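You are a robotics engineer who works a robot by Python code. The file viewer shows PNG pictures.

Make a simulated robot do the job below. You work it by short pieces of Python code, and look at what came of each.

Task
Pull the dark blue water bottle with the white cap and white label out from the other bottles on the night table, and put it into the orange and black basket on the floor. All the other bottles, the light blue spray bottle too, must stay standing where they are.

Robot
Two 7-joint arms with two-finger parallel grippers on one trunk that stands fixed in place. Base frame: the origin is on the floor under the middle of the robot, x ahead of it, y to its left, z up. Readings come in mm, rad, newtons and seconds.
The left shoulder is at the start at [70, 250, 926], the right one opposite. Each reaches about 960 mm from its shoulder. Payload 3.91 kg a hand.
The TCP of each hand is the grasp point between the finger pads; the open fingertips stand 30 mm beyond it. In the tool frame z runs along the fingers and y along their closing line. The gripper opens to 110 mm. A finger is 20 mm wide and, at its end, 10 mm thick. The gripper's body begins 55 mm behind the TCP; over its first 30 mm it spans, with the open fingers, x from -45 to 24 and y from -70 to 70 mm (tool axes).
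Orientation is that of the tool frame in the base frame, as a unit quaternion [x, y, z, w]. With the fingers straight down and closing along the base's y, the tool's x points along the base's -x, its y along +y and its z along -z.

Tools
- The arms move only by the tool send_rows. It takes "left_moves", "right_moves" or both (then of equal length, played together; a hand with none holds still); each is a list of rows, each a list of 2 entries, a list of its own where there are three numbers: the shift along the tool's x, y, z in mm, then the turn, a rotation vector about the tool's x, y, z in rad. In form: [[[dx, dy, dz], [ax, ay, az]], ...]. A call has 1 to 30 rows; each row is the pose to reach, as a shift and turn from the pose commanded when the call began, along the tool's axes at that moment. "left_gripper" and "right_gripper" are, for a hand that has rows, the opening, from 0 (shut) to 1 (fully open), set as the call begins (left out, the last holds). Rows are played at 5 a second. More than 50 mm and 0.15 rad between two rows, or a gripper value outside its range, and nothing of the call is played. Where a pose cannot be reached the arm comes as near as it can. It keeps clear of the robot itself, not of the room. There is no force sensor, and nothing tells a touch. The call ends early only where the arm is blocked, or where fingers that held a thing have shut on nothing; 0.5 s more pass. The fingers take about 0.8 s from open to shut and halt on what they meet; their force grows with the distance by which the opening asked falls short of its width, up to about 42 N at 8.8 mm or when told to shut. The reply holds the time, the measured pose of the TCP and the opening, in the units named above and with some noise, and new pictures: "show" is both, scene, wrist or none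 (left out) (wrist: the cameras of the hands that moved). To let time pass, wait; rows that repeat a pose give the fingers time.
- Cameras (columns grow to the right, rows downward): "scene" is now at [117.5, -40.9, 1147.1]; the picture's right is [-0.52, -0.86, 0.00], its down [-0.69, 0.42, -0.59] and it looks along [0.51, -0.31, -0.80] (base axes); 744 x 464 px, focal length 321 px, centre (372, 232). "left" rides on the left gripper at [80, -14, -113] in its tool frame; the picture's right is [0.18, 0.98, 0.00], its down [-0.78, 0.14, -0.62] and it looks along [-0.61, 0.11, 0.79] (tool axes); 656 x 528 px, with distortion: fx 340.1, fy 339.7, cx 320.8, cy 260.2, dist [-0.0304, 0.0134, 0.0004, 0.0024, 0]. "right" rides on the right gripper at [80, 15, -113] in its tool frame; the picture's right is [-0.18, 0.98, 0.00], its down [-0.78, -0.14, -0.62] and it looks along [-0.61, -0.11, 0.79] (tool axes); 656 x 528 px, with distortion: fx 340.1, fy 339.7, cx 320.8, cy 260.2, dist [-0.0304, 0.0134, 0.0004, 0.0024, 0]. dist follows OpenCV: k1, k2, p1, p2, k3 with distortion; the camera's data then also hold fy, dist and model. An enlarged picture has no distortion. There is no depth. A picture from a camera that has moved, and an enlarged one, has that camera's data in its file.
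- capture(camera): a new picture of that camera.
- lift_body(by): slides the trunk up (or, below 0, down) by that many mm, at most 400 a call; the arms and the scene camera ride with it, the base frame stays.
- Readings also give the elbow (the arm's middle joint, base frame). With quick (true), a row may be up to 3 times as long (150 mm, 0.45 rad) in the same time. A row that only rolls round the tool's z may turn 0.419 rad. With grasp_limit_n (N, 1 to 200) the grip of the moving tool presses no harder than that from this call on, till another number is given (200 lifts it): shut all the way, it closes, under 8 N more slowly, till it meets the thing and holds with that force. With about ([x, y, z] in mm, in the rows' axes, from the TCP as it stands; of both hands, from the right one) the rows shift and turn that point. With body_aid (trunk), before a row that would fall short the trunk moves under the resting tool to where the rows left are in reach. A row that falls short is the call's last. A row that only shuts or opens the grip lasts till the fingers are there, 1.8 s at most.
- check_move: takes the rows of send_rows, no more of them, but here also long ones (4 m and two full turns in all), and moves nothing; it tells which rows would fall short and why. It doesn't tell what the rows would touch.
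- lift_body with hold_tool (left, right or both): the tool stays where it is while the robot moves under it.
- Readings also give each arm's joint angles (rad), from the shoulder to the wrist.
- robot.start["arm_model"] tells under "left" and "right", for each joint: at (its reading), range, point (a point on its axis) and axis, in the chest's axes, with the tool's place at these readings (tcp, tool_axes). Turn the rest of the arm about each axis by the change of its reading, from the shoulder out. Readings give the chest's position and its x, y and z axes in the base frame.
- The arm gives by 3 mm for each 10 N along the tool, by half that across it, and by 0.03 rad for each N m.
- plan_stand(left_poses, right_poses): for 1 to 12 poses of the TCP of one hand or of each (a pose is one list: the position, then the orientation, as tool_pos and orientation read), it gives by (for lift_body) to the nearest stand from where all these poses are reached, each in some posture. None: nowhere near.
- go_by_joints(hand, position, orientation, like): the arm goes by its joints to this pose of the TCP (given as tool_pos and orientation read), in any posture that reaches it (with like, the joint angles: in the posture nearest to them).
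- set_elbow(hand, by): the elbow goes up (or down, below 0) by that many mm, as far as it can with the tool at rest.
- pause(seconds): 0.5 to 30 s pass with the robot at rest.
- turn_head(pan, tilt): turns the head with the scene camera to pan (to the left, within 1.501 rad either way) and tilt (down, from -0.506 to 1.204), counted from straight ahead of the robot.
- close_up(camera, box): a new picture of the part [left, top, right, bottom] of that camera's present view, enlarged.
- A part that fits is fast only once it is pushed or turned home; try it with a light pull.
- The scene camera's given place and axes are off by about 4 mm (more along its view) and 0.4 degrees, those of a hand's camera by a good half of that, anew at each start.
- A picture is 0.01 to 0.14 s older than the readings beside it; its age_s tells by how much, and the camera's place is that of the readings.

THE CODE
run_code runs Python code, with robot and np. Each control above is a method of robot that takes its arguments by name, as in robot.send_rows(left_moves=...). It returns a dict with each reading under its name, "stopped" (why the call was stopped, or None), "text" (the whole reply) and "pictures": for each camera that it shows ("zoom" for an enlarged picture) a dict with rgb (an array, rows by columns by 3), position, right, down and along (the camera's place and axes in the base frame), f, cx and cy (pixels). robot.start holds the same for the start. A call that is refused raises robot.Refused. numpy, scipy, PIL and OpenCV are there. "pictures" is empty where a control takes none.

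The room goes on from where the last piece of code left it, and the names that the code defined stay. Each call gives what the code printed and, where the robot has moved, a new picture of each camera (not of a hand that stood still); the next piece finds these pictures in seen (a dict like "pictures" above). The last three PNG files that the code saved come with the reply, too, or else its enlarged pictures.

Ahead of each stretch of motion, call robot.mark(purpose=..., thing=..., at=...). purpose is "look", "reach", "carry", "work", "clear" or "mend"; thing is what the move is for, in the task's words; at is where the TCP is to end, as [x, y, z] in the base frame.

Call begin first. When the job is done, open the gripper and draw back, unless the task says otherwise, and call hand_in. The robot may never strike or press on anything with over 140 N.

Request:
begin()

```text
The code runs in /workdir/runs/start0.
t: 0.0
left_tool_pos: [492.3, -98.3, 855.6]
left_orientation: [0.0, 1.0, 0.001, 0.0]
left_gripper_width: 109.9
left_joint angles: [1.463, 0.019, -1.131, 1.635, 1.48, -2.012, 1.573]
left_elbow: [470.7, 239.2, 891.4]
right_tool_pos: [81.0, -682.1, 863.6]
right_orientation: [0.0, 1.0, 0.001, -0.001]
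right_gripper_width: 110.0
right_joint angles: [2.107, 0.483, 1.271, 2.0, 1.131, 1.408, 0.621]
right_elbow: [364.9, -450.7, 1106.9]
trunk travel left (down, up): [-361.0, 579.0]
chest position: [3.1, -3.1, 926.4]
chest axes: [[1.0, 0.0004, -0.0033], [-0.0004, 1.0, 0.002], [0.0033, -0.002, 1.0]]
head pan, tilt: [-0.545, 0.932]
at 0 s; pictures: scene, right, left
```

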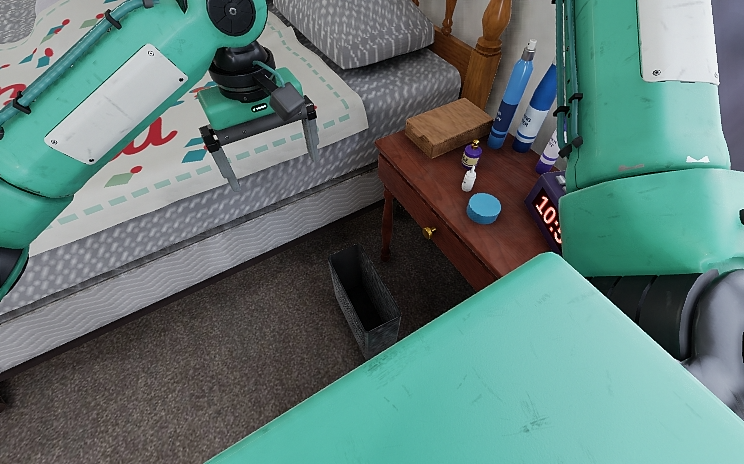

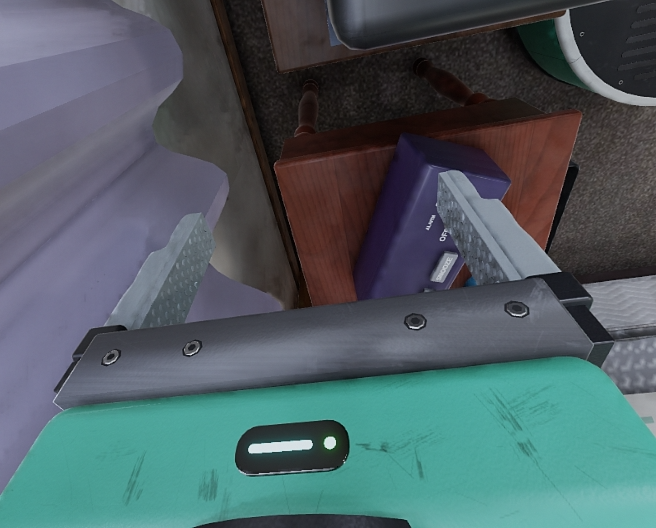

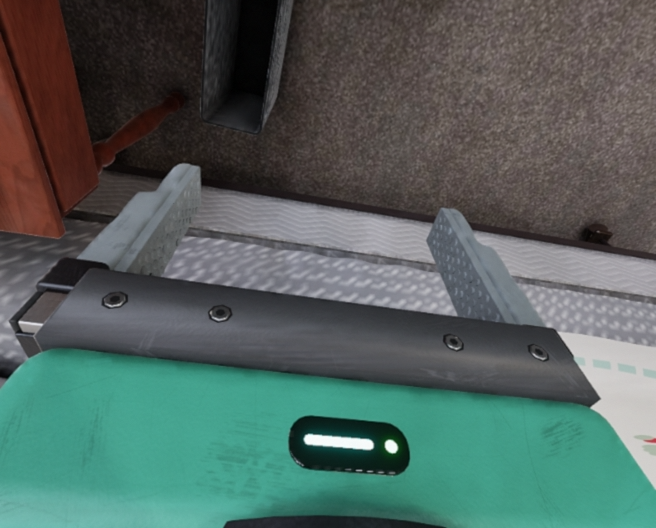

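```python
import json
s=robot.start
for k,v in s.items():
    if k not in('pictures','text'): print(k,v)
for k,v in s['pictures'].items():
    print(k,{a:b for a,b in v.items() if a!='rgb'})
z=robot.close_up(camera='scene',box=[420,20,620,230])
print({a:b for a,b in z['pictures']['zoom'].items() if a!='rgb'}, z['pictures']['zoom']['rgb'].shape)
Z0=z['pictures']['zoom']
```

```text
stopped None
t 0.0
left_tool_pos [492.3, -98.3, 855.6]
left_orientation [0.0, 1.0, 0.001, 0.0]
left_gripper_width 109.9
left_joint angles [1.463, 0.019, -1.131, 1.635, 1.48, -2.012, 1.573]
left_elbow [470.7, 239.2, 891.4]
right_tool_pos [81.0, -682.1, 863.6]
right_orientation [0.0, 1.0, 0.001, -0.001]
right_gripper_width 110.0
right_joint angles [2.107, 0.483, 1.271, 2.0, 1.131, 1.408, 0.621]
right_elbow [364.9, -450.7, 1106.9]
trunk travel left (down, up) [-361.0, 579.0]
chest position [3.1, -3.1, 926.4]
chest axes [[1.0, 0.0004, -0.0033], [-0.0004, 1.0, 0.002], [0.0033, -0.002, 1.0]]
head pan, tilt [-0.545, 0.932]
arm_model {'left': {'at': [1.46241, 0.0185, -1.13132, 1.63625, 1.47917, -2.01167, 1.57307], 'range': [[-1.15192, 2.96706], [-0.40143, 2.56563], [-2.56563, 2.56563], [0.03491, 2.51327], [-2.86234, 2.86234], [-2.00713, 2.00713], [-3.00197, 3.00197]], 'point': [[66.9, 176.2, 0.2], [66.9, 251.8, 0.1], [186.2, 254.1, -12.5], [465.9, 241.1, -33.5], [485.4, 133.4, 15.8], [484.4, -93.9, 123.8], [484.7, -94.0, 68.8]], 'axis': [[0.0, -1.0, 0.002], [0.105, 0.002, 0.9945], [-0.9943, -0.0184, 0.105], [-0.0871, -0.4272, -0.8999], [0.0037, 0.9032, -0.4292], [-1.0, 0.0015, -0.0056], [-0.0055, 0.0027, 1.0]], 'slides': [False, False, False, False, False, False, False], 'tcp': [485.5, -94.4, -66.2], 'tool_axes': [[-1.0, -0.0008, -0.0055], [-0.0008, 1.0, -0.0027], [0.0055, -0.0027, -1.0]]}, 'right': {'at':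 [2.10661, 0.48363, 1.27008, 1.99997, 1.13028, 1.40848, 0.62204], 'range': [[-1.15192, 2.96706], [-0.40143, 2.56563], [-2.56563, 2.56563], [0.03491, 2.51327], [-2.86234, 2.86234], [-2.00713, 2.00713], [-3.00197, 3.00197]], 'point': [[66.9, -172.6, 0.9], [66.9, -248.2, 1.0], [158.1, -303.9, 55.7], [360.1, -450.7, 183.8], [274.7, -534.4, 172.9], [73.1, -679.2, 131.5], [73.4, -679.4, 76.5]], 'axis': [[0.0, -1.0, 0.002], [0.5135, -0.0017, -0.8581], [0.7597, -0.4642, 0.4555], [0.3722, -0.264, -0.8898], [-0.801, -0.5756, -0.1643], [0.5828, -0.8126, 0.0057], [0.0056, -0.0031, -1.0]], 'slides': [False, False, False, False, False, False, False], 'tcp': [74.2, -679.8, -58.5], 'tool_axes': [[-1.0, -0.0001, -0.0056], [-0.0001, 1.0, -0.0031], [0.0056, -0.0031, -1.0]]}}
scene {'position': array([ 117.5,  -40.9, 1147.1]), 'right': array([-0.5177, -0.8556,  0.    ]), 'down': array([-0.6885,  0.4166, -0.5937]), 'along': array([ 0.5079, -0.3073, -0.8047]), 'f': 321.2, 'cx': 372.0, 'cy': 232.0, 'age_s': 0.048}
right {'position': array([-9.000e-01, -6.680e+02,  9.785e+02]), 'right': array([0.1793, 0.9838, 0.0012]), 'down': array([ 0.7766, -0.1422,  0.6136]), 'along': array([ 0.6038, -0.109 , -0.7896]), 'f': 340.1, 'cx': 320.8, 'cy': 260.2, 'fy': 339.7, 'dist': array([-0.0304,  0.0134,  0.0004,  0.0024,  0.    ]), 'model': 'radial', 'age_s': 0.052}
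left {'position': array([ 412.5, -113.2,  969.9]), 'right': array([-1.797e-01,  9.837e-01,  4.000e-04]), 'down': array([0.7765, 0.1416, 0.614 ]), 'along': array([ 0.604 ,  0.1107, -0.7892]), 'f': 340.1, 'cx': 320.8, 'cy': 260.2, 'fy': 339.7, 'dist': array([-0.0304,  0.0134,  0.0004,  0.0024,  0.    ]), 'model': 'radial', 'age_s': 0.049}
{'position': array([ 117.5,  -40.9, 1147.1]), 'right': array([-0.5177, -0.8556,  0.    ]), 'down': array([-0.6885,  0.4166, -0.5937]), 'along': array([ 0.5079, -0.3073, -0.8047]), 'f': 709.8, 'cx': 45.0, 'cy': 468.4, 'age_s': 0.048} (464, 744, 3)
at 0 s; pictures: 002_zoom.png
```

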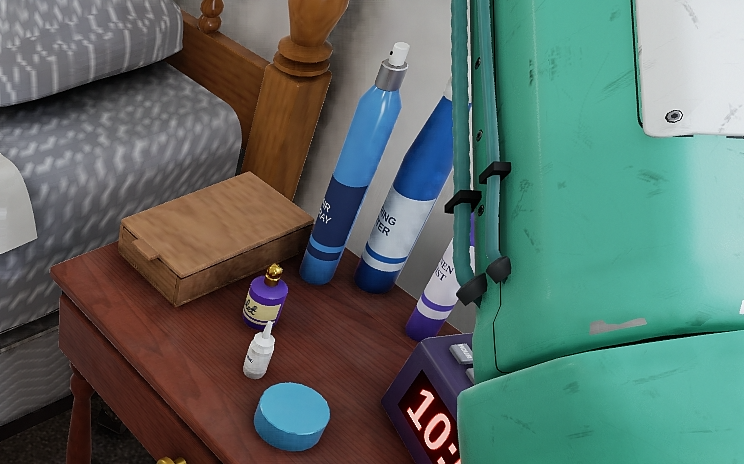

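```python
robot.mark(purpose='look',thing='orange and black basket',at=[492,-98,856])
r=robot.turn_head(pan=0.7,tilt=0.9)
print(r['text'])
P1=r['pictures']['scene']
```

```text
t: 1.8
left_tool_pos: [492.4, -98.7, 855.7]
left_orientation: [0.0, 1.0, 0.001, 0.0]
left_gripper_width: 109.9
left_joint angles: [1.463, 0.017, -1.131, 1.634, 1.48, -2.012, 1.573]
left_elbow: [469.7, 239.8, 895.3]
right_tool_pos: [80.9, -682.2, 863.4]
right_orientation: [0.0, 1.0, 0.001, -0.001]
right_gripper_width: 110.0
right_joint angles: [2.105, 0.483, 1.271, 2.0, 1.129, 1.408, 0.623]
right_elbow: [360.9, -453.9, 1107.8]
trunk travel left (down, up): [-361.0, 579.0]
chest position: [3.1, -3.1, 926.4]
chest axes: [[1.0, 0.0, -0.0033], [0.0, 1.0, 0.002], [0.0033, -0.002, 1.0]]
head pan, tilt: [0.698, 0.901]
at 2 s; pictures: scene
```

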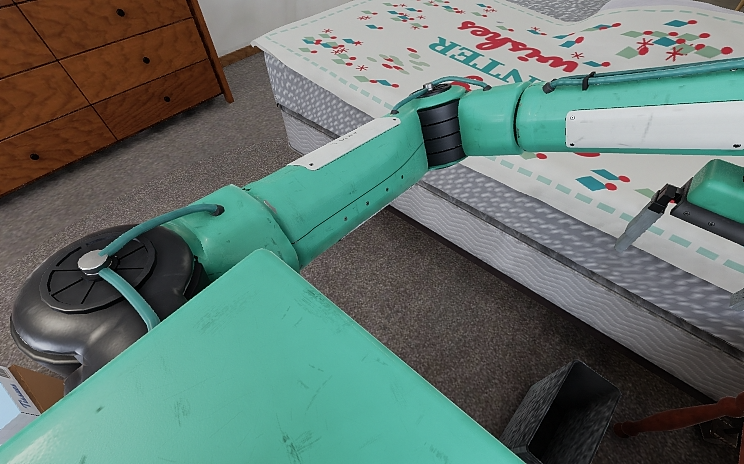

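```python
z=robot.close_up(camera='scene',box=[470,330,690,464])
z=robot.close_up(camera='scene',box=[0,330,200,464])
z=robot.close_up(camera='left',box=[130,0,380,200])
print({a:b for a,b in P1.items() if a!='rgb'})
```

```text
{'position': array([ 112.3,   46.7, 1149.7]), 'right': array([ 0.6423, -0.7664, -0.0036]), 'down': array([-0.6023, -0.5018, -0.6208]), 'along': array([ 0.474 ,  0.401 , -0.7839]), 'f': 321.2, 'cx': 372.0, 'cy': 232.0, 'age_s': 0.046}
at 2 s; pictures: 005_zoom.png, 006_zoom.png, 007_zoom.png
```

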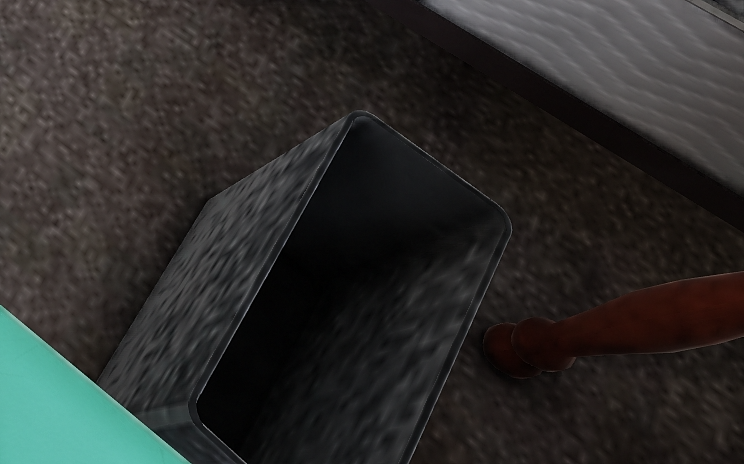

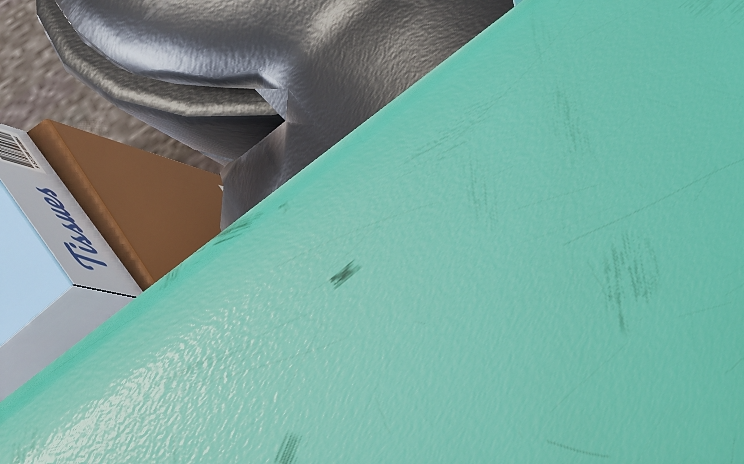

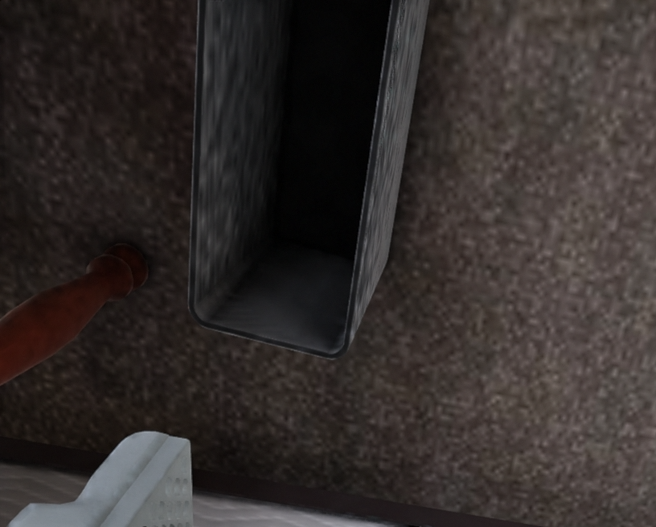

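```python
r=robot.turn_head(pan=1.5,tilt=0.95)
P2=r['pictures']['scene']
print({a:b for a,b in P2.items() if a!='rgb'})
```

```text
{'position': array([  58.9,   71. , 1146.3]), 'right': array([ 0.9975, -0.0708, -0.0034]), 'down': array([-0.0595, -0.8093, -0.5844]), 'along': array([ 0.0386,  0.5831, -0.8115]), 'f': 321.2, 'cx': 372.0, 'cy': 232.0, 'age_s': 0.043}
at 3 s; pictures: scene
```

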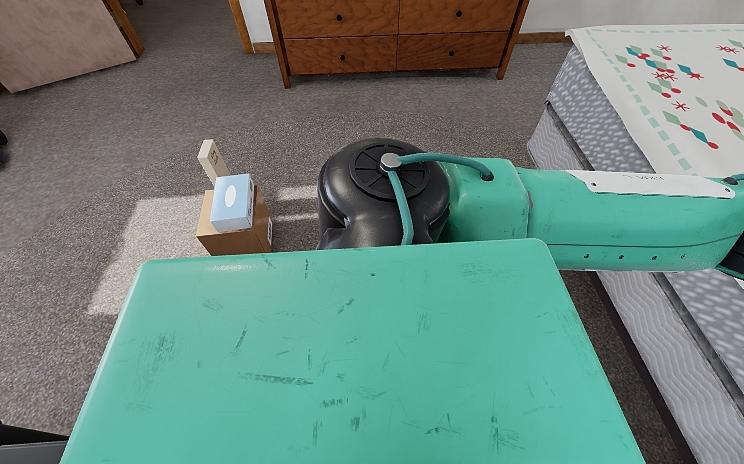

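```python
r=robot.turn_head(pan=-1.5,tilt=0.9)
P3=r['pictures']['scene']
print({a:b for a,b in P3.items() if a!='rgb'})
import cv2
from PIL import Image
def proj(P,X):
    X=np.atleast_2d(np.array(X,float))-P['position']
    x=X@P['right'];y=X@P['down'];z=X@P['along']
    x=x/z;y=y/z
    if 'dist' in P and P['dist'] is not None:
        k1,k2,p1,p2,k3=P['dist'];r2=x*x+y*y
        f=1+k1*r2+k2*r2*r2
        x,y=x*f+2*p1*x*y+p2*(r2+2*x*x),y*f+p1*(r2+2*y*y)+2*p2*x*y
    return np.c_[P['cx']+P['f']*x,P['cy']+P.get('fy',P['f'])*y],z
def ray(P,u,v):
    x=(u-P['cx'])/P['f'];y=(v-P['cy'])/P.get('fy',P['f'])
    if 'dist' in P and P['dist'] is not None:
        K=np.array([[P['f'],0,P['cx']],[0,P['fy'],P['cy']],[0,0,1]])
        x,y=cv2.undistortPoints(np.array([[[u,v]]],float),K,np.array(P['dist']))[0,0]
    d=P['along']+x*P['right']+y*P['down']
    return d/np.linalg.norm(d)
def onz(P,u,v,z):
    d=ray(P,u,v);return P['position']+d*(z-P['position'][2])/d[2]
def tri(obs):
    A=np.zeros((3,3));b=np.zeros(3)
    for P,u,v in obs:
        d=ray(P,u,v);M=np.eye(3)-np.outer(d,d);A+=M;b+=M@P['position']
    X=np.linalg.solve(A,b)
    return X,[float(np.linalg.norm(np.cross(X-P['position'],ray(P,u,v)))) for P,u,v in obs]
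def top(P,z=0,R=1200,s=4):
    n=2*R//s
    xs=R-np.arange(n)*s;ys=R-np.arange(n)*s
    X,Y=np.meshgrid(xs,ys,indexing='ij')
    uv,d=proj(P,np.c_[X.ravel(),Y.ravel(),np.full(X.size,z)])
    uv[d<=0]=-100
    return cv2.remap(P['rgb'],uv[:,0].reshape(n,n).astype('f4'),uv[:,1].reshape(n,n).astype('f4'),cv2.INTER_LINEAR)
P0=robot.start['pictures']['scene'];L0=robot.start['pictures']['left'];R0=robot.start['pictures']['right']
im=np.vstack([np.hstack([top(P0),top(P1)]),np.hstack([top(P2),top(P3)])])
Image.fromarray(im).save('top.png')
```

```text
{'position': array([  59.3,  -78.3, 1149.4]), 'right': array([-0.9974, -0.0726,  0.0031]), 'down': array([-0.059 ,  0.7838, -0.6182]), 'along': array([ 0.0424, -0.6168, -0.786 ]), 'f': 321.2, 'cx': 372.0, 'cy': 232.0, 'age_s': 0.045}
at 6 s; pictures: scene, top.png
```

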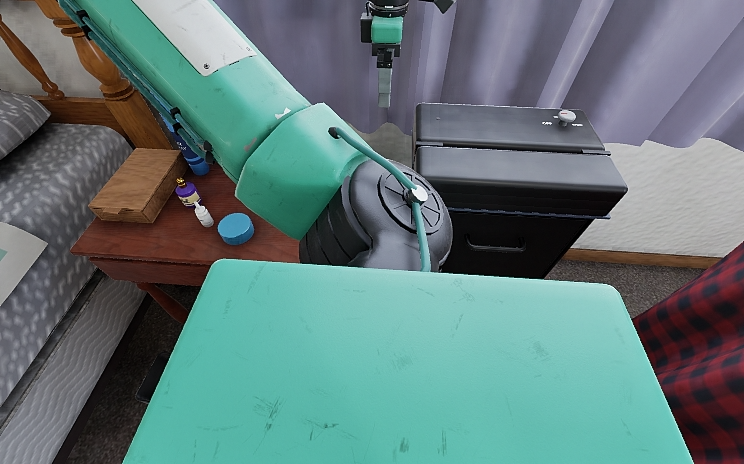

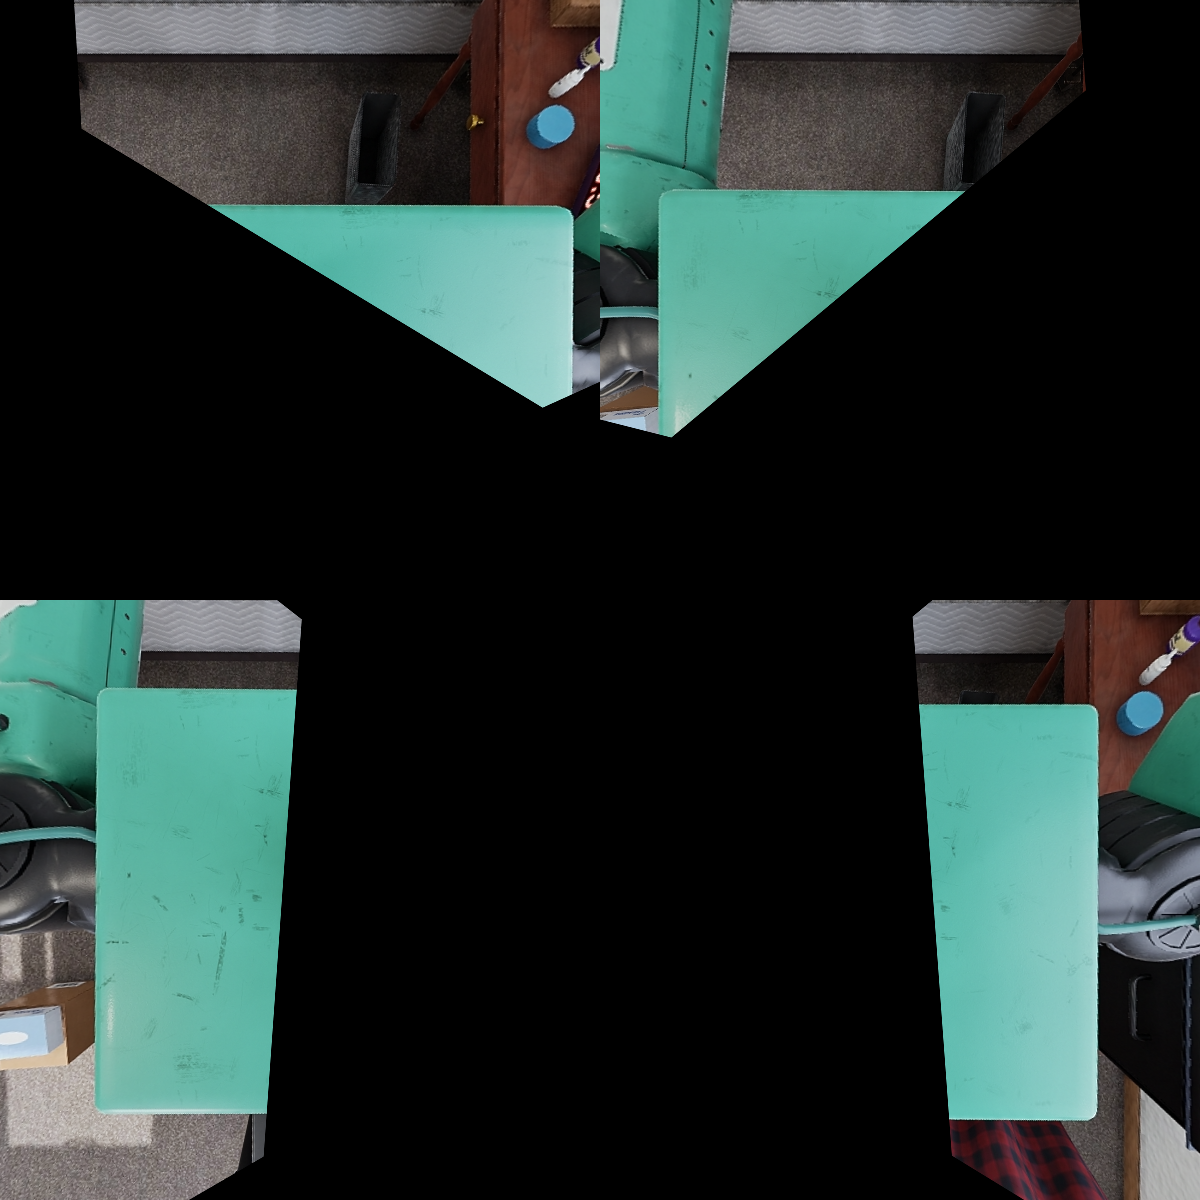

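```python
Z3=robot.close_up(camera='scene',box=[50,90,330,290])['pictures']['zoom']
R1=robot.capture(camera='right')['pictures']['right']
ZR=robot.close_up(camera='right',box=[260,0,656,320])['pictures']['zoom']
Image.fromarray(Z3['rgb']).save('z3.png');Image.fromarray(ZR['rgb']).save('zr.png')
im=np.hstack([top(R1),top(L0)])
Image.fromarray(im).save('top2.png')
```

```text
at 6 s; pictures: z3.png, zr.png, top2.png
```

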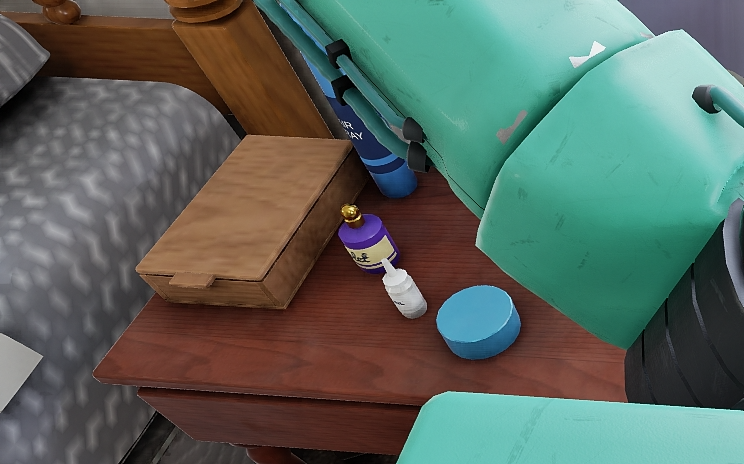

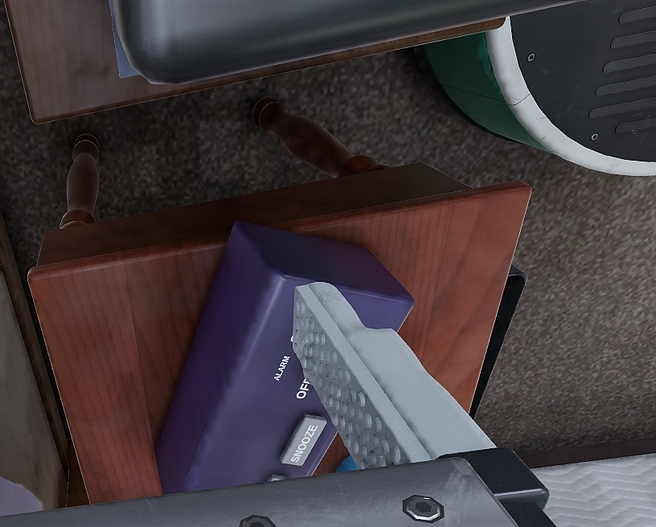

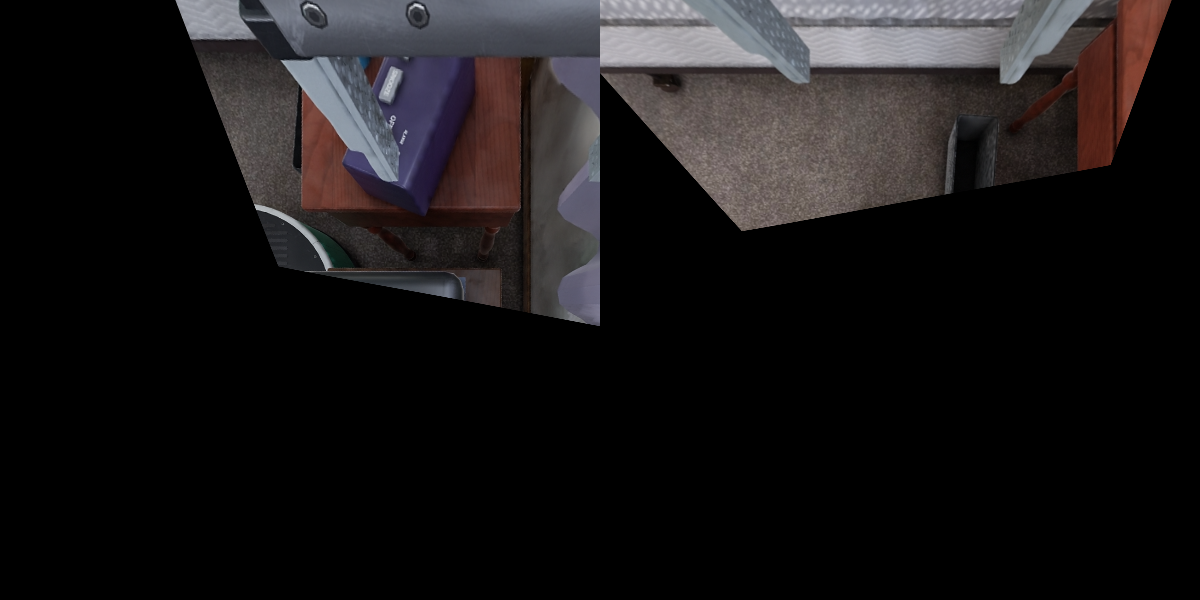

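```python
np.set_printoptions(precision=1,suppress=True)
print('corner',tri([(Z0,50,268),(Z3,93,374),(L0,63,236)]))
print('corner',tri([(Z0,50,268),(Z3,93,374)]))
print('perfume top',tri([(Z0,274,269),(Z3,348,211)]))
print('drops top',tri([(Z0,270,323),(Z3,385,260)]))
print('box corner',tri([(Z0,250,172),(Z3,247,136)]))
print('box corner',tri([(Z0,119,220),(Z3,136,266)]))
for zt in (580,600,620):
    print(zt,'tbl corners',onz(Z0,50,268,zt),onz(R1,581,114,zt),onz(R1,275,163,zt))
    print('  bottles front base', onz(Z0,316,284,zt),onz(Z0,372,292,zt),onz(Z0,416,339,zt))
```

```text
corner (array([ 736.1, -424. ,  579.1]), [2.9175447648595556, 1.6975851270325475, 1.7658084188904142])
corner (array([ 774.2, -445.6,  546.7]), [1.3620927714473794, 1.3620927714470952])
perfume top (array([ 542.3, -597.8,  637.9]), [1.5572451163763523, 1.557245116376391])
drops top (array([ 480.9, -538.5,  633.8]), [1.0212931952698594, 1.0212931952698596])
box corner (array([ 716.2, -716.1,  629.1]), [1.6078048514168952, 1.6078048514171674])
box corner (array([ 790. , -565.8,  569.7]), [0.24365128580808756, 0.24365128580815845])
580 tbl corners [ 739.4 -424.5  580. ] [ 151.1 -398.7  580. ] [ 145.7 -750.8  580. ]
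  bottles front base [ 543.9 -688.   580. ] [ 497.6 -735.6  580. ] [ 412.9 -717.1  580. ]
600 tbl corners [ 717.5 -411.   600. ] [ 143.4 -412.3  600. ] [ 138.3 -746.7  600. ]
  bottles front base [ 528.9 -665.2  600. ] [ 484.2 -711.1  600. ] [ 402.5 -693.3  600. ]
620 tbl corners [ 695.5 -397.5  620. ] [ 135.8 -425.8  620. ] [ 131.  -742.5  620. ]
  bottles front base [ 513.8 -642.3  620. ] [ 470.8 -686.6  620. ] [ 392.1 -669.4  620. ]
at 6 s; pictures: none, as the robot has not moved
```

```python
a=robot.close_up(camera='scene',box=[450,220,744,464])
b=robot.close_up(camera='scene',box=[380,80,680,300])
c=robot.close_up(camera='scene',box=[60,280,300,464])
```

```text
at 6 s; pictures: 015_zoom.png, 016_zoom.png, 017_zoom.png
```

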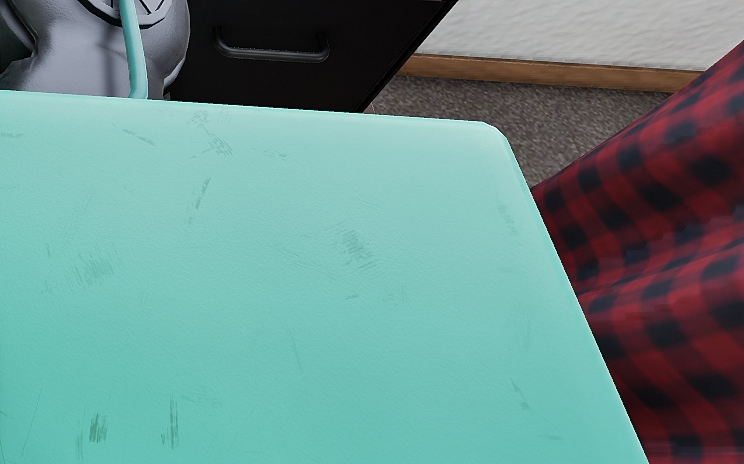

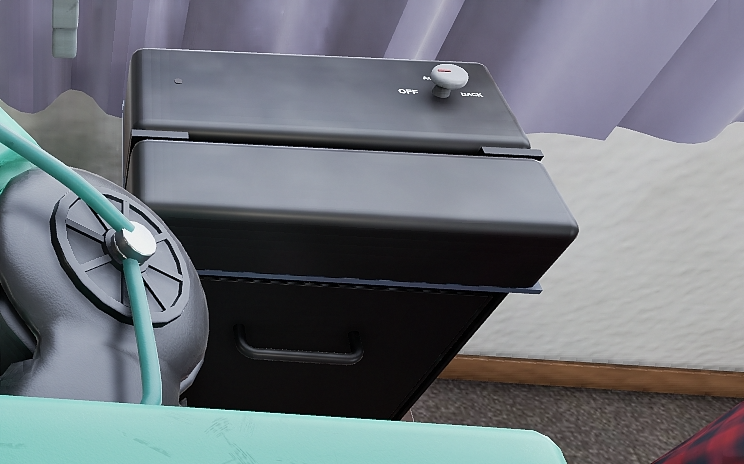

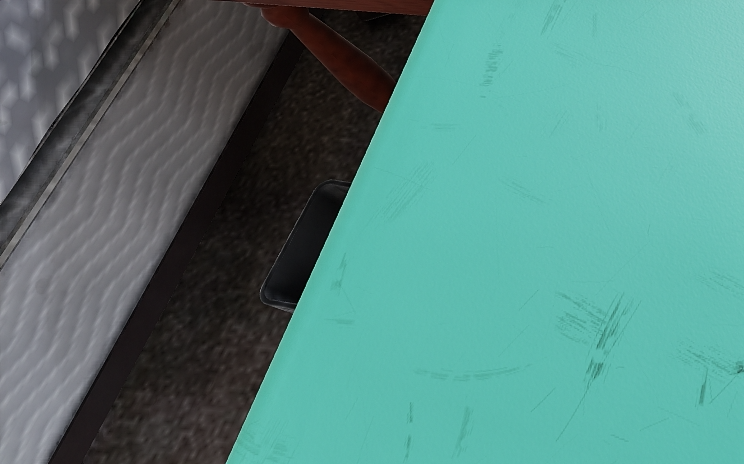

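```python
robot.mark(purpose='look',thing='orange and black basket',at=[492,-98,856])
r=robot.send_rows(left_moves=[[[0,0,0],[0,0,-a]] for a in (0.25,0.62,1.0,1.3)],show='wrist')
print(r['text'])
L1=r['pictures']['left']
Image.fromarray(top(L1,s=3)).save('top3.png')
```

```text
t: 8.1
left_tool_pos: [490.7, -97.3, 857.2]
left_orientation: [-0.604, 0.797, 0.002, 0.0]
left_gripper_width: 109.9
left_joint angles: [1.723, 0.099, -1.424, 1.637, 1.735, -1.723, 2.862]
left_elbow: [464.3, 271.8, 988.1]
right_tool_pos: [80.8, -682.1, 863.4]
right_orientation: [0.0, 1.0, 0.001, -0.001]
right_gripper_width: 110.0
right_joint angles: [2.105, 0.485, 1.271, 2.0, 1.131, 1.408, 0.621]
right_elbow: [360.9, -453.9, 1107.8]
left joints allow a turn about the tool's z of: [5.76, -0.175]
trunk travel left (down, up): [-361.0, 579.0]
chest position: [3.0, -3.1, 926.7]
chest axes: [[1.0, 0.0, -0.0033], [0.0, 1.0, 0.0019], [0.0033, -0.0019, 1.0]]
head pan, tilt: [-1.497, 0.902]
at 8 s; pictures: scene, left, top3.png
```

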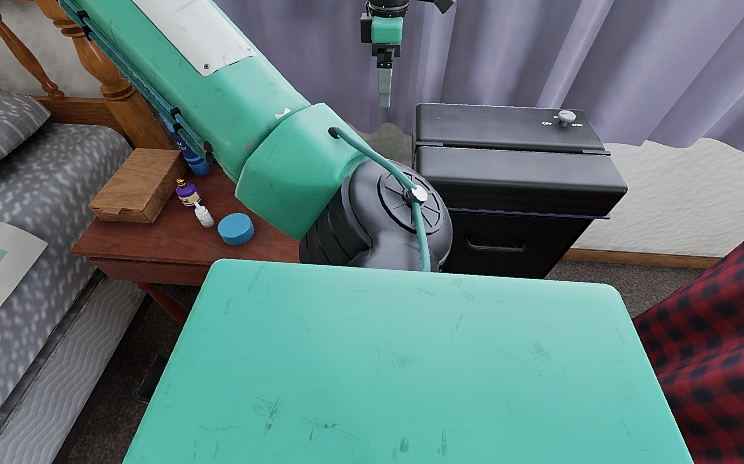

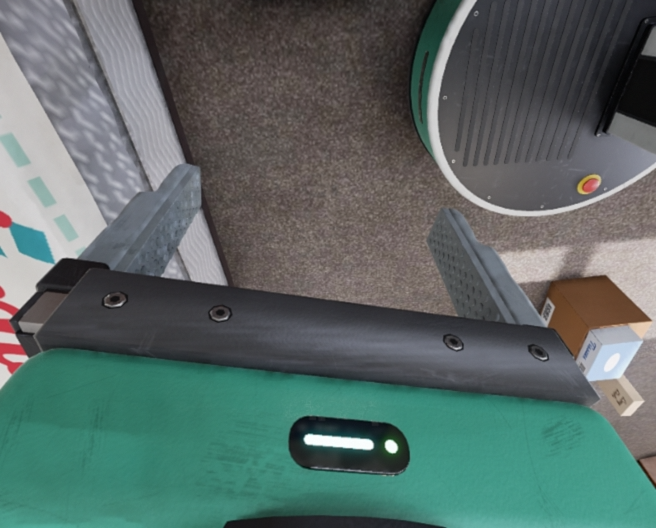

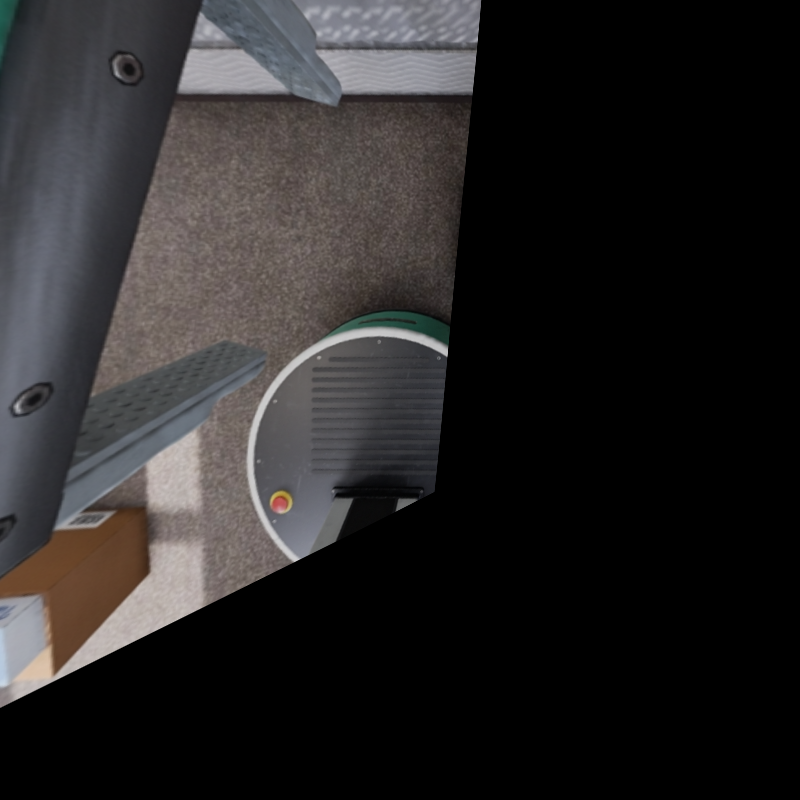

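```python
r=robot.turn_head(pan=-0.35,tilt=0.85)
P4=r['pictures']['scene']
print({a:b for a,b in P4.items() if a!='rgb'})
uv,_=proj(P4,[[540,-270,130],[480,-720,720]]);print(uv)
u,v=uv[0]
Z4=robot.close_up(camera='scene',box=[int(u-110),int(v-75),int(u+110),int(v+75)])['pictures']['zoom']
g=(255*(Z4['rgb']/255.)**0.5).astype('u1')
Image.fromarray(g).save('bin.png')
u,v=uv[1]
Z5=robot.close_up(camera='scene',box=[int(u-110),int(v-90),int(u+110),int(v+90)])['pictures']['zoom']
Image.fromarray(Z5['rgb']).save('bott.png')
```

```text
{'position': array([ 128. ,  -29.5, 1153.6]), 'right': array([-0.3, -0.9, -0. ]), 'down': array([-0.7,  0.3, -0.7]), 'along': array([ 0.6, -0.2, -0.8]), 'f': 321.2, 'cx': 372.0, 'cy': 232.0, 'age_s': 0.034}
[[397.1 326.9]
 [613.9 166.3]]
at 10 s; pictures: scene, bin.png, bott.png
```

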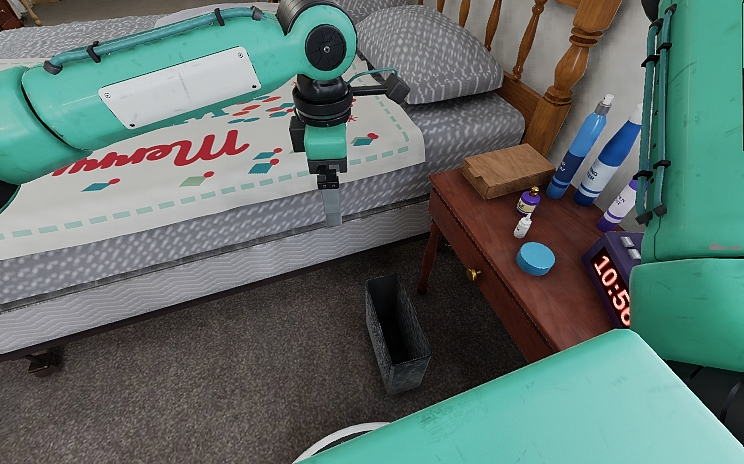

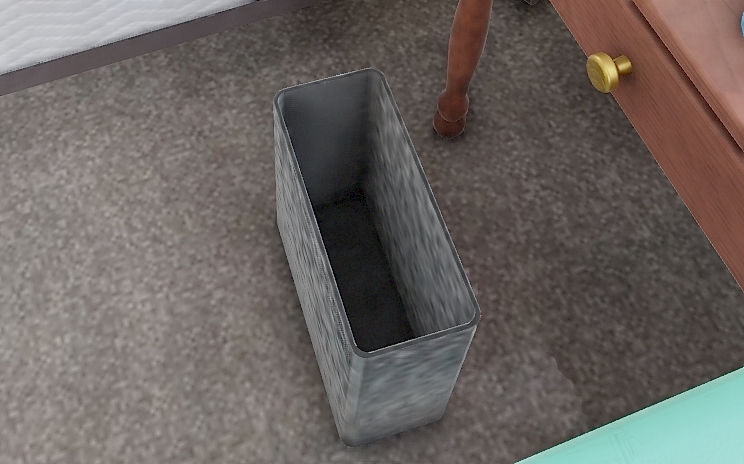

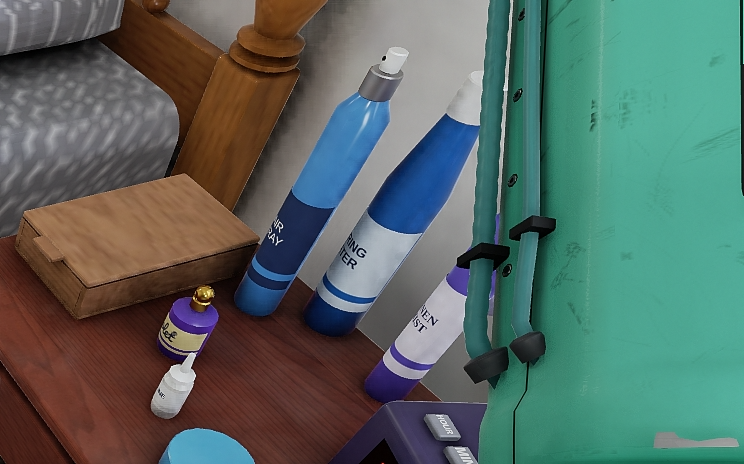

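```python
np.set_printoptions(precision=3,suppress=True)
def crop(P,box,k,name,gam=1.0):
    l,t,r_,b=box
    im=P['rgb'][t:b,l:r_]
    im=(255*(im/255.)**gam).astype('u1')
    im=cv2.resize(im,None,fx=k,fy=k,interpolation=cv2.INTER_CUBIC)
    Image.fromarray(im).save(name)
def plane(P,a,b):
    n=np.cross(ray(P,*a),ray(P,*b));n/=np.linalg.norm(n);return n,n@P['position']
# table front edge
pl=[plane(P4,(430,177),(553,350)),plane(ZR,(532,188),(472,415))]
for x in (150,450,730):
    A=np.array([p[0][1:] for p in pl]);b=np.array([p[1]-p[0][0]*x for p in pl]);print(x,np.linalg.solve(A,b))
print('corner',tri([(Z0,50,268),(Z3,93,374),(L0,63,236),(P4,430,176)]))
def height(P,u,v,xy):
    d=ray(P,u,v);o=P['position'];t=((np.array(xy)-o[:2])@d[:2])/(d[:2]@d[:2]);return o+t*d
for zt in (580,595):
    for n,(b,t) in dict(spray=((257,298),(399,51)),water=((331,314),(482,76)),purple=((388,384),(480,215))).items():
        B=onz(Z5,*b,zt);print(zt,n,B,height(Z5,*t,B[:2]))
# bin
print('bin bottom',onz(Z4,345,447,0),onz(Z4,442,420,0))
print('rim far-left',tri([(Z4,275,92),(L0,262,134),(P1,577,360)]))
print('rim far-right',tri([(Z4,380,68),(L0,201,122),(P1,621,390)]))
for z in (220,250):
    print(z,[onz(Z4,*p,z) for p in ((275,92),(380,68),(482,320),(357,358))])
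```

```text
150 [-402.635  587.565]
450 [-404.672  596.678]
730 [-406.574  605.183]
corner (array([ 736.047, -424.162,  579.593]), [2.62733751406605, 1.8558534167245602, 2.1644263686854615, 1.2467525695863622])
580 spray [ 563.799 -707.703  580.   ] [ 563.15  -708.119  841.135]
580 water [ 518.391 -761.185  580.   ] [ 523.066 -758.652  830.771]
580 purple [ 424.28  -739.232  580.   ] [ 446.412 -729.16   758.578]
595 spray [ 552.402 -689.968  595.   ] [ 551.771 -690.373  849.306]
595 water [ 508.182 -742.051  595.   ] [ 512.735 -739.584  839.213]
595 purple [ 416.532 -720.672  595.   ] [ 438.085 -710.863  768.908]
bin bottom [ 382.414 -179.217    0.   ] [ 371.111 -288.08     0.   ]
rim far-left (array([ 634.771, -189.184,  313.912]), [5.592488295383969, 2.7452502305134323, 3.021448872699907])
rim far-right (array([ 642.579, -306.809,  288.559]), [5.039326855500008, 2.3289209288312667, 6.979590647116795])
220 [array([ 693.574, -213.259,  220.   ]), array([ 682.709, -334.312,  220.   ]), array([ 390.974, -311.993,  220.   ]), array([ 399.349, -188.991,  220.   ])]
250 [array([ 675.4  , -207.354,  250.   ]), array([ 664.884, -324.517,  250.   ]), array([ 382.523, -302.916,  250.   ]), array([ 390.629, -183.866,  250.   ])]
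at 10 s; pictures: none, as the robot has not moved
```

```python
from scipy.spatial.transform import Rotation as Ro, Slerp, RotationSpline
from scipy.interpolate import CubicSpline, PchipInterpolator
DOWN=Ro.from_quat([0,1,0,0])
def ori(yaw,tilt=0,roll=0): return Ro.from_euler('z',yaw)*Ro.from_euler('y',-tilt)*Ro.from_euler('x',roll)*DOWN
cmd={'left':(np.array([492.3,-98.3,855.6]),ori(1.3)),'right':(np.array([81,-682.1,863.6]),ori(0))}
def path(hand,wps,step=44,rstep=0.13,ramp=3,nmin=2,start=None):
    p0,R0_=start or cmd[hand]
    ps=np.array([p0]+[w[0] for w in wps],float);Rs=Ro.concatenate([R0_]+[w[1] for w in wps])
    d=np.maximum(np.linalg.norm(np.diff(ps,axis=0),axis=1)/step,(Rs[:-1].inv()*Rs[1:]).magnitude()/rstep)+1e-6
    s=np.r_[0,np.cumsum(d)]
    fp=PchipInterpolator(s,ps);fr=Slerp(s,Rs)
    ss=np.linspace(0,s[-1],600);pp=fp(ss);rr=fr(np.clip(ss,0,s[-1]))
    c=np.r_[0,np.cumsum(np.maximum(np.linalg.norm(np.diff(pp,axis=0),axis=1)/step,(rr[:-1].inv()*rr[1:]).magnitude()/rstep))]
    n=nmin
    while True:
        w=np.minimum(1,np.minimum(np.arange(1,n+1),np.arange(n,0,-1))/ramp)
        if w.sum()>=c[-1]:break
        n+=1
    t=np.clip(np.interp(np.cumsum(w)/w.sum()*c[-1],c,ss),0,s[-1])
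    return [(fp(a),fr(a)) for a in t]
def rows(hand,poses):
    p0,R0_=cmd[hand]
    return [[R0_.inv().apply(p-p0).tolist(),(R0_.inv()*R).as_rotvec().tolist()] for p,R in poses]
def play(hand,poses,grip=None,**kw):
    a={hand+'_moves':rows(hand,poses)}
    if grip is not None:a[hand+'_gripper']=grip
    r=robot.send_rows(**a,**kw)
    if r['stopped'] is None: cmd[hand]=(np.array(poses[-1][0]),poses[-1][1])
    else:
        cmd[hand]=(np.array(r[hand+'_tool_pos']),Ro.from_quat(r[hand+'_orientation']));print('STOPPED',r['stopped'])
    return r
def check(hand,poses):
    r=robot.check_move(**{hand+'_moves':rows(hand,poses)});print(len(poses),r['text']);return r
pl_=path('left',[([500,220,870],ori(2.3,0.1)),([330,560,880],ori(3.6,0.35))])
check('left',pl_)
pl2=path('left',[([500,250,865],ori(2.3,0.1)),([250,620,870],ori(3.6,0.3))])
check('left',pl2);
```

```text
20 left hand would fall short: row 9, 10, 11, 12, 13, 14, 15, 16, 17, 18, 19, 20 (row 9: joint 3, 7 at its end (1 is at the shoulder); short by 33.0 mm and 0.122 rad; another posture of the arm reaches the last pose; with body_aid the robot looks for a place from which the rows are in reach)
21 left hand would fall short: row 9, 10, 11, 12, 13, 14, 15, 16, 17, 18, 19, 20, 21 (row 9: joint 3, 7 at its end (1 is at the shoulder); short by 21.0 mm and 0.07 rad; another posture of the arm reaches the last pose; with body_aid the robot looks for a place from which the rows are in reach)
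at 10 s; pictures: scene
```

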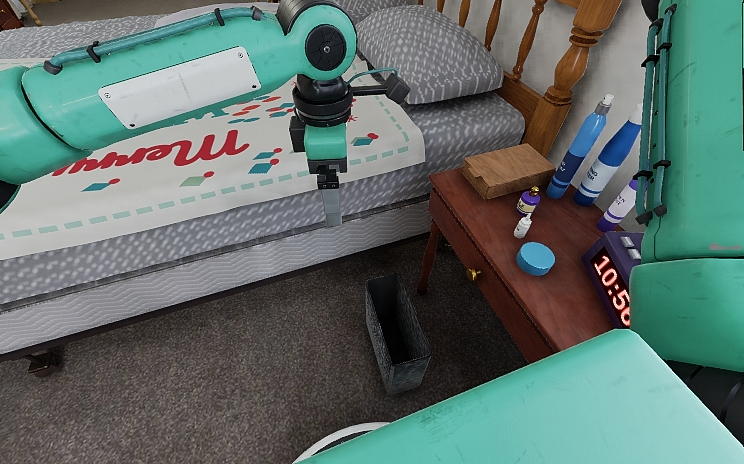

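```python
AM=robot.start['arm_model']
chest=np.array([3.1,-3.1,926.4]);CA=np.array([[1.0, 0.0, -0.0033], [0.0, 1.0, 0.002], [0.0033, -0.002, 1.0]]).T
def fk(hand,q,ch=None):
    m=AM[hand];R=np.eye(3);t=np.zeros(3);pts=[]
    for i in range(7):
        a=np.array(m['axis'][i]);a/=np.linalg.norm(a);p=np.array(m['point'][i])
        pts.append(R@p+t)
        Ri=Ro.from_rotvec(a*(q[i]-m['at'][i])).as_matrix()
        t=R@(p-Ri@p)+t;R=R@Ri
    ch=chest if ch is None else ch
    return CA@(R@np.array(m['tcp'])+t)+ch,Ro.from_matrix(CA@R@np.array(m['tool_axes']).T),np.array(pts)@CA.T+ch
print(fk('left',[1.723, 0.099, -1.424, 1.637, 1.735, -1.723, 2.862])[0])
def swing(a,rad=546): 
    th=np.arctan2(-347,421)+a
    return [70+rad*np.cos(th),250+rad*np.sin(th),860]
pl_=path('left',[(swing(a,rad),ori(1.3+a,t)) for a,rad,t in ((0.45,555,0.07),(0.9,560,0.15),(1.35,565,0.23),(1.8,560,0.3))],step=48)
print(pl_[-1][0]);check('left',pl_);
```

```text
[488.029 -95.979 858.671]
[318.68  751.755 860.   ]
23 left hand would fall short: row 20, 21, 22, 23 (row 20: joint 3, 6 at its end (1 is at the shoulder); short by 33.0 mm and 0.052 rad; another posture of the arm reaches the last pose; with body_aid the robot looks for a place from which the rows are in reach)
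at 10 s; pictures: scene
```

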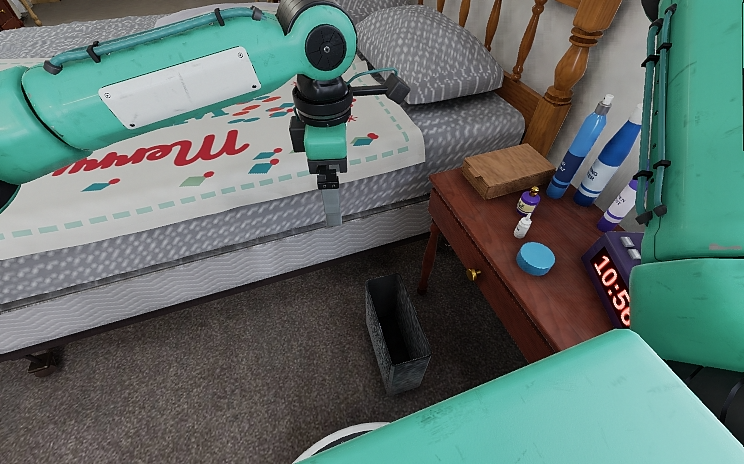

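```python
CAM={'left':([80,-14,-113],[0.18,0.98,0],[-0.78,0.14,-0.62],[-0.61,0.11,0.79]),'right':([80,15,-113],[-0.18,0.98,0],[-0.78,-0.14,-0.62],[-0.61,-0.11,0.79])}
def vcam(hand,p,R):
    c=CAM[hand];return dict(position=np.array(p)+R.apply(c[0]),right=R.apply(c[1]),down=R.apply(c[2]),along=R.apply(c[3]),f=340.,cx=320.8,cy=260.2)
def lean(R,dirn,t): return Ro.from_rotvec(np.array([np.sin(dirn),-np.cos(dirn),0])*t)*R
T=[[-450,400,0],[-750,400,0],[-500,0,0],[-800,0,0],[-500,-400,0],[-800,-400,0]]
for A,t,z in ((1.2,0.45,840),(1.35,0.45,830),(1.35,0.3,830),(1.5,0.35,800)):
    w=[]
    for f in (0.25,0.5,0.75,1):
        p=swing(A*f,546+10*f);p[2]=857+(z-857)*f
        w.append((p,lean(ori(1.3+A*f),3.6,t*f)))
    pl_=path('left',w,step=48)
    print(A,t,pl_[-1][0],proj(vcam('left',*pl_[-1]),T)[0].round().tolist());check('left',pl_)
```

```text
1.2 0.45 [555.067 521.746 840.   ] [[366.0, 192.0], [382.0, 228.0], [454.0, 149.0], [457.0, 192.0], [547.0, 94.0], [535.0, 147.0]]
16 every row is in reach
1.35 0.45 [509.011 591.183 830.   ] [[359.0, 185.0], [368.0, 225.0], [451.0, 154.0], [446.0, 199.0], [544.0, 114.0], [524.0, 165.0]]
18 every row is in reach
1.35 0.3 [509.011 591.183 830.   ] [[388.0, 222.0], [395.0, 263.0], [483.0, 196.0], [477.0, 241.0], [582.0, 160.0], [561.0, 211.0]]
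18 every row is in reach
1.5 0.35 [453.095 652.956 800.   ] [[372.0, 208.0], [372.0, 252.0], [466.0, 193.0], [452.0, 238.0], [561.0, 169.0], [533.0, 218.0]]
20 every row is in reach
at 10 s; pictures: scene
```

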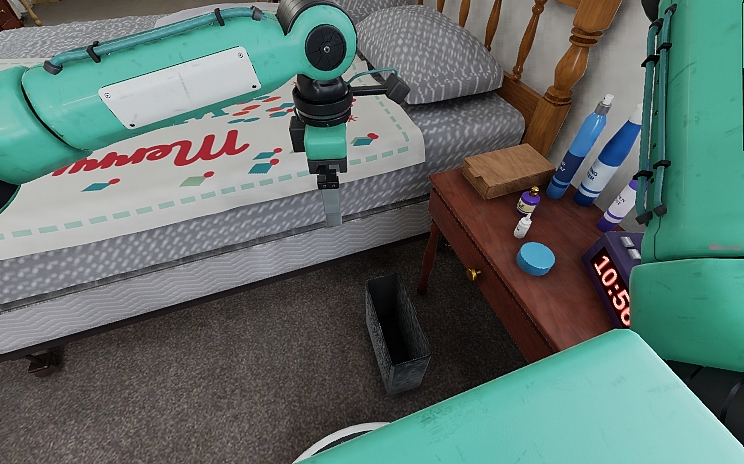

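```python
A,t,z=1.2,0.45,840
w=[]
for f in (0.25,0.5,0.75,1):
    p=swing(A*f,546+10*f);p[2]=857+(z-857)*f
    w.append((p,lean(ori(1.3+A*f),3.6,t*f)))
pl_=path('left',w,step=48)
robot.mark(purpose='look',thing='orange and black basket',at=[555,522,840])
r=play('left',pl_,show='wrist');print(r['text']);L2=r['pictures']['left']
```

```text
t: 14.1
left_tool_pos: [552.6, 523.0, 840.8]
left_orientation: [0.925, -0.307, -0.157, 0.158]
left_gripper_width: 109.9
left_joint angles: [2.002, 1.096, -1.99, 1.286, 2.04, -1.951, 2.709]
left_elbow: [254.1, 597.0, 1002.3]
right_tool_pos: [79.8, -682.0, 865.0]
right_orientation: [0.0, 1.0, 0.0, -0.001]
right_gripper_width: 110.0
right_joint angles: [2.103, 0.485, 1.272, 1.997, 1.131, 1.41, 0.625]
right_elbow: [358.2, -452.2, 1105.8]
left joints allow a turn about the tool's z of: [5.585, -0.349]
trunk travel left (down, up): [-361.0, 579.0]
chest position: [3.1, 1.1, 925.5]
chest axes: [[1.0, 0.0001, -0.003], [-0.0001, 1.0, -0.0001], [0.003, 0.0001, 1.0]]
head pan, tilt: [-0.351, 0.85]
at 14 s; pictures: scene, left
```

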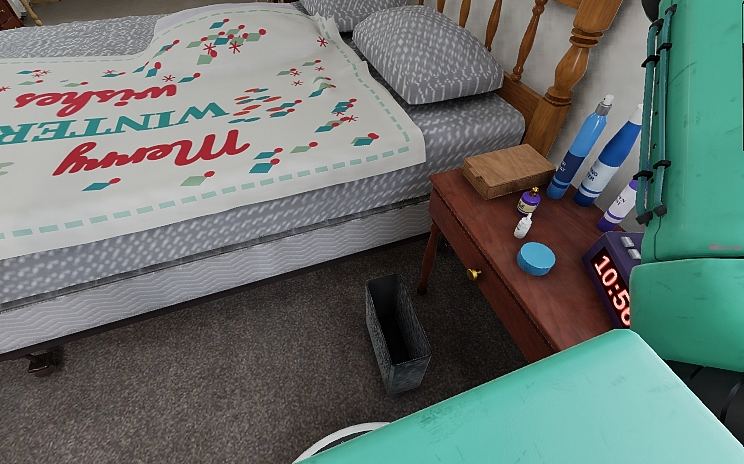

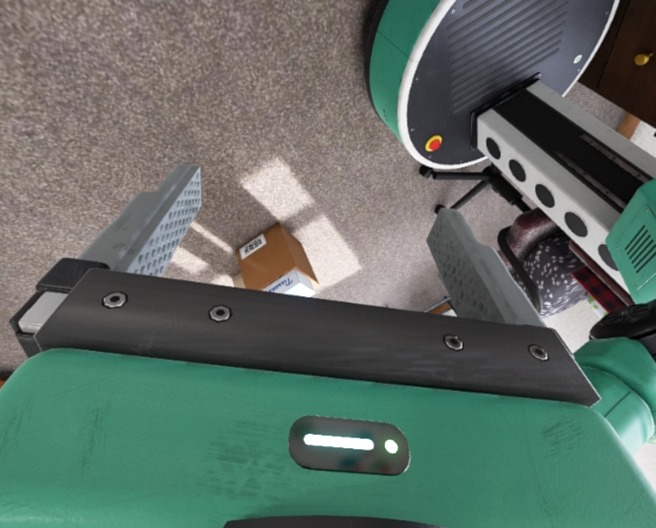

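```python
a=robot.close_up(camera='left',box=[540,50,656,180])
b=robot.close_up(camera='left',box=[390,110,656,340])
P5=seen['scene']
```

```text
at 14 s; pictures: 036_zoom.png, 037_zoom.png
```

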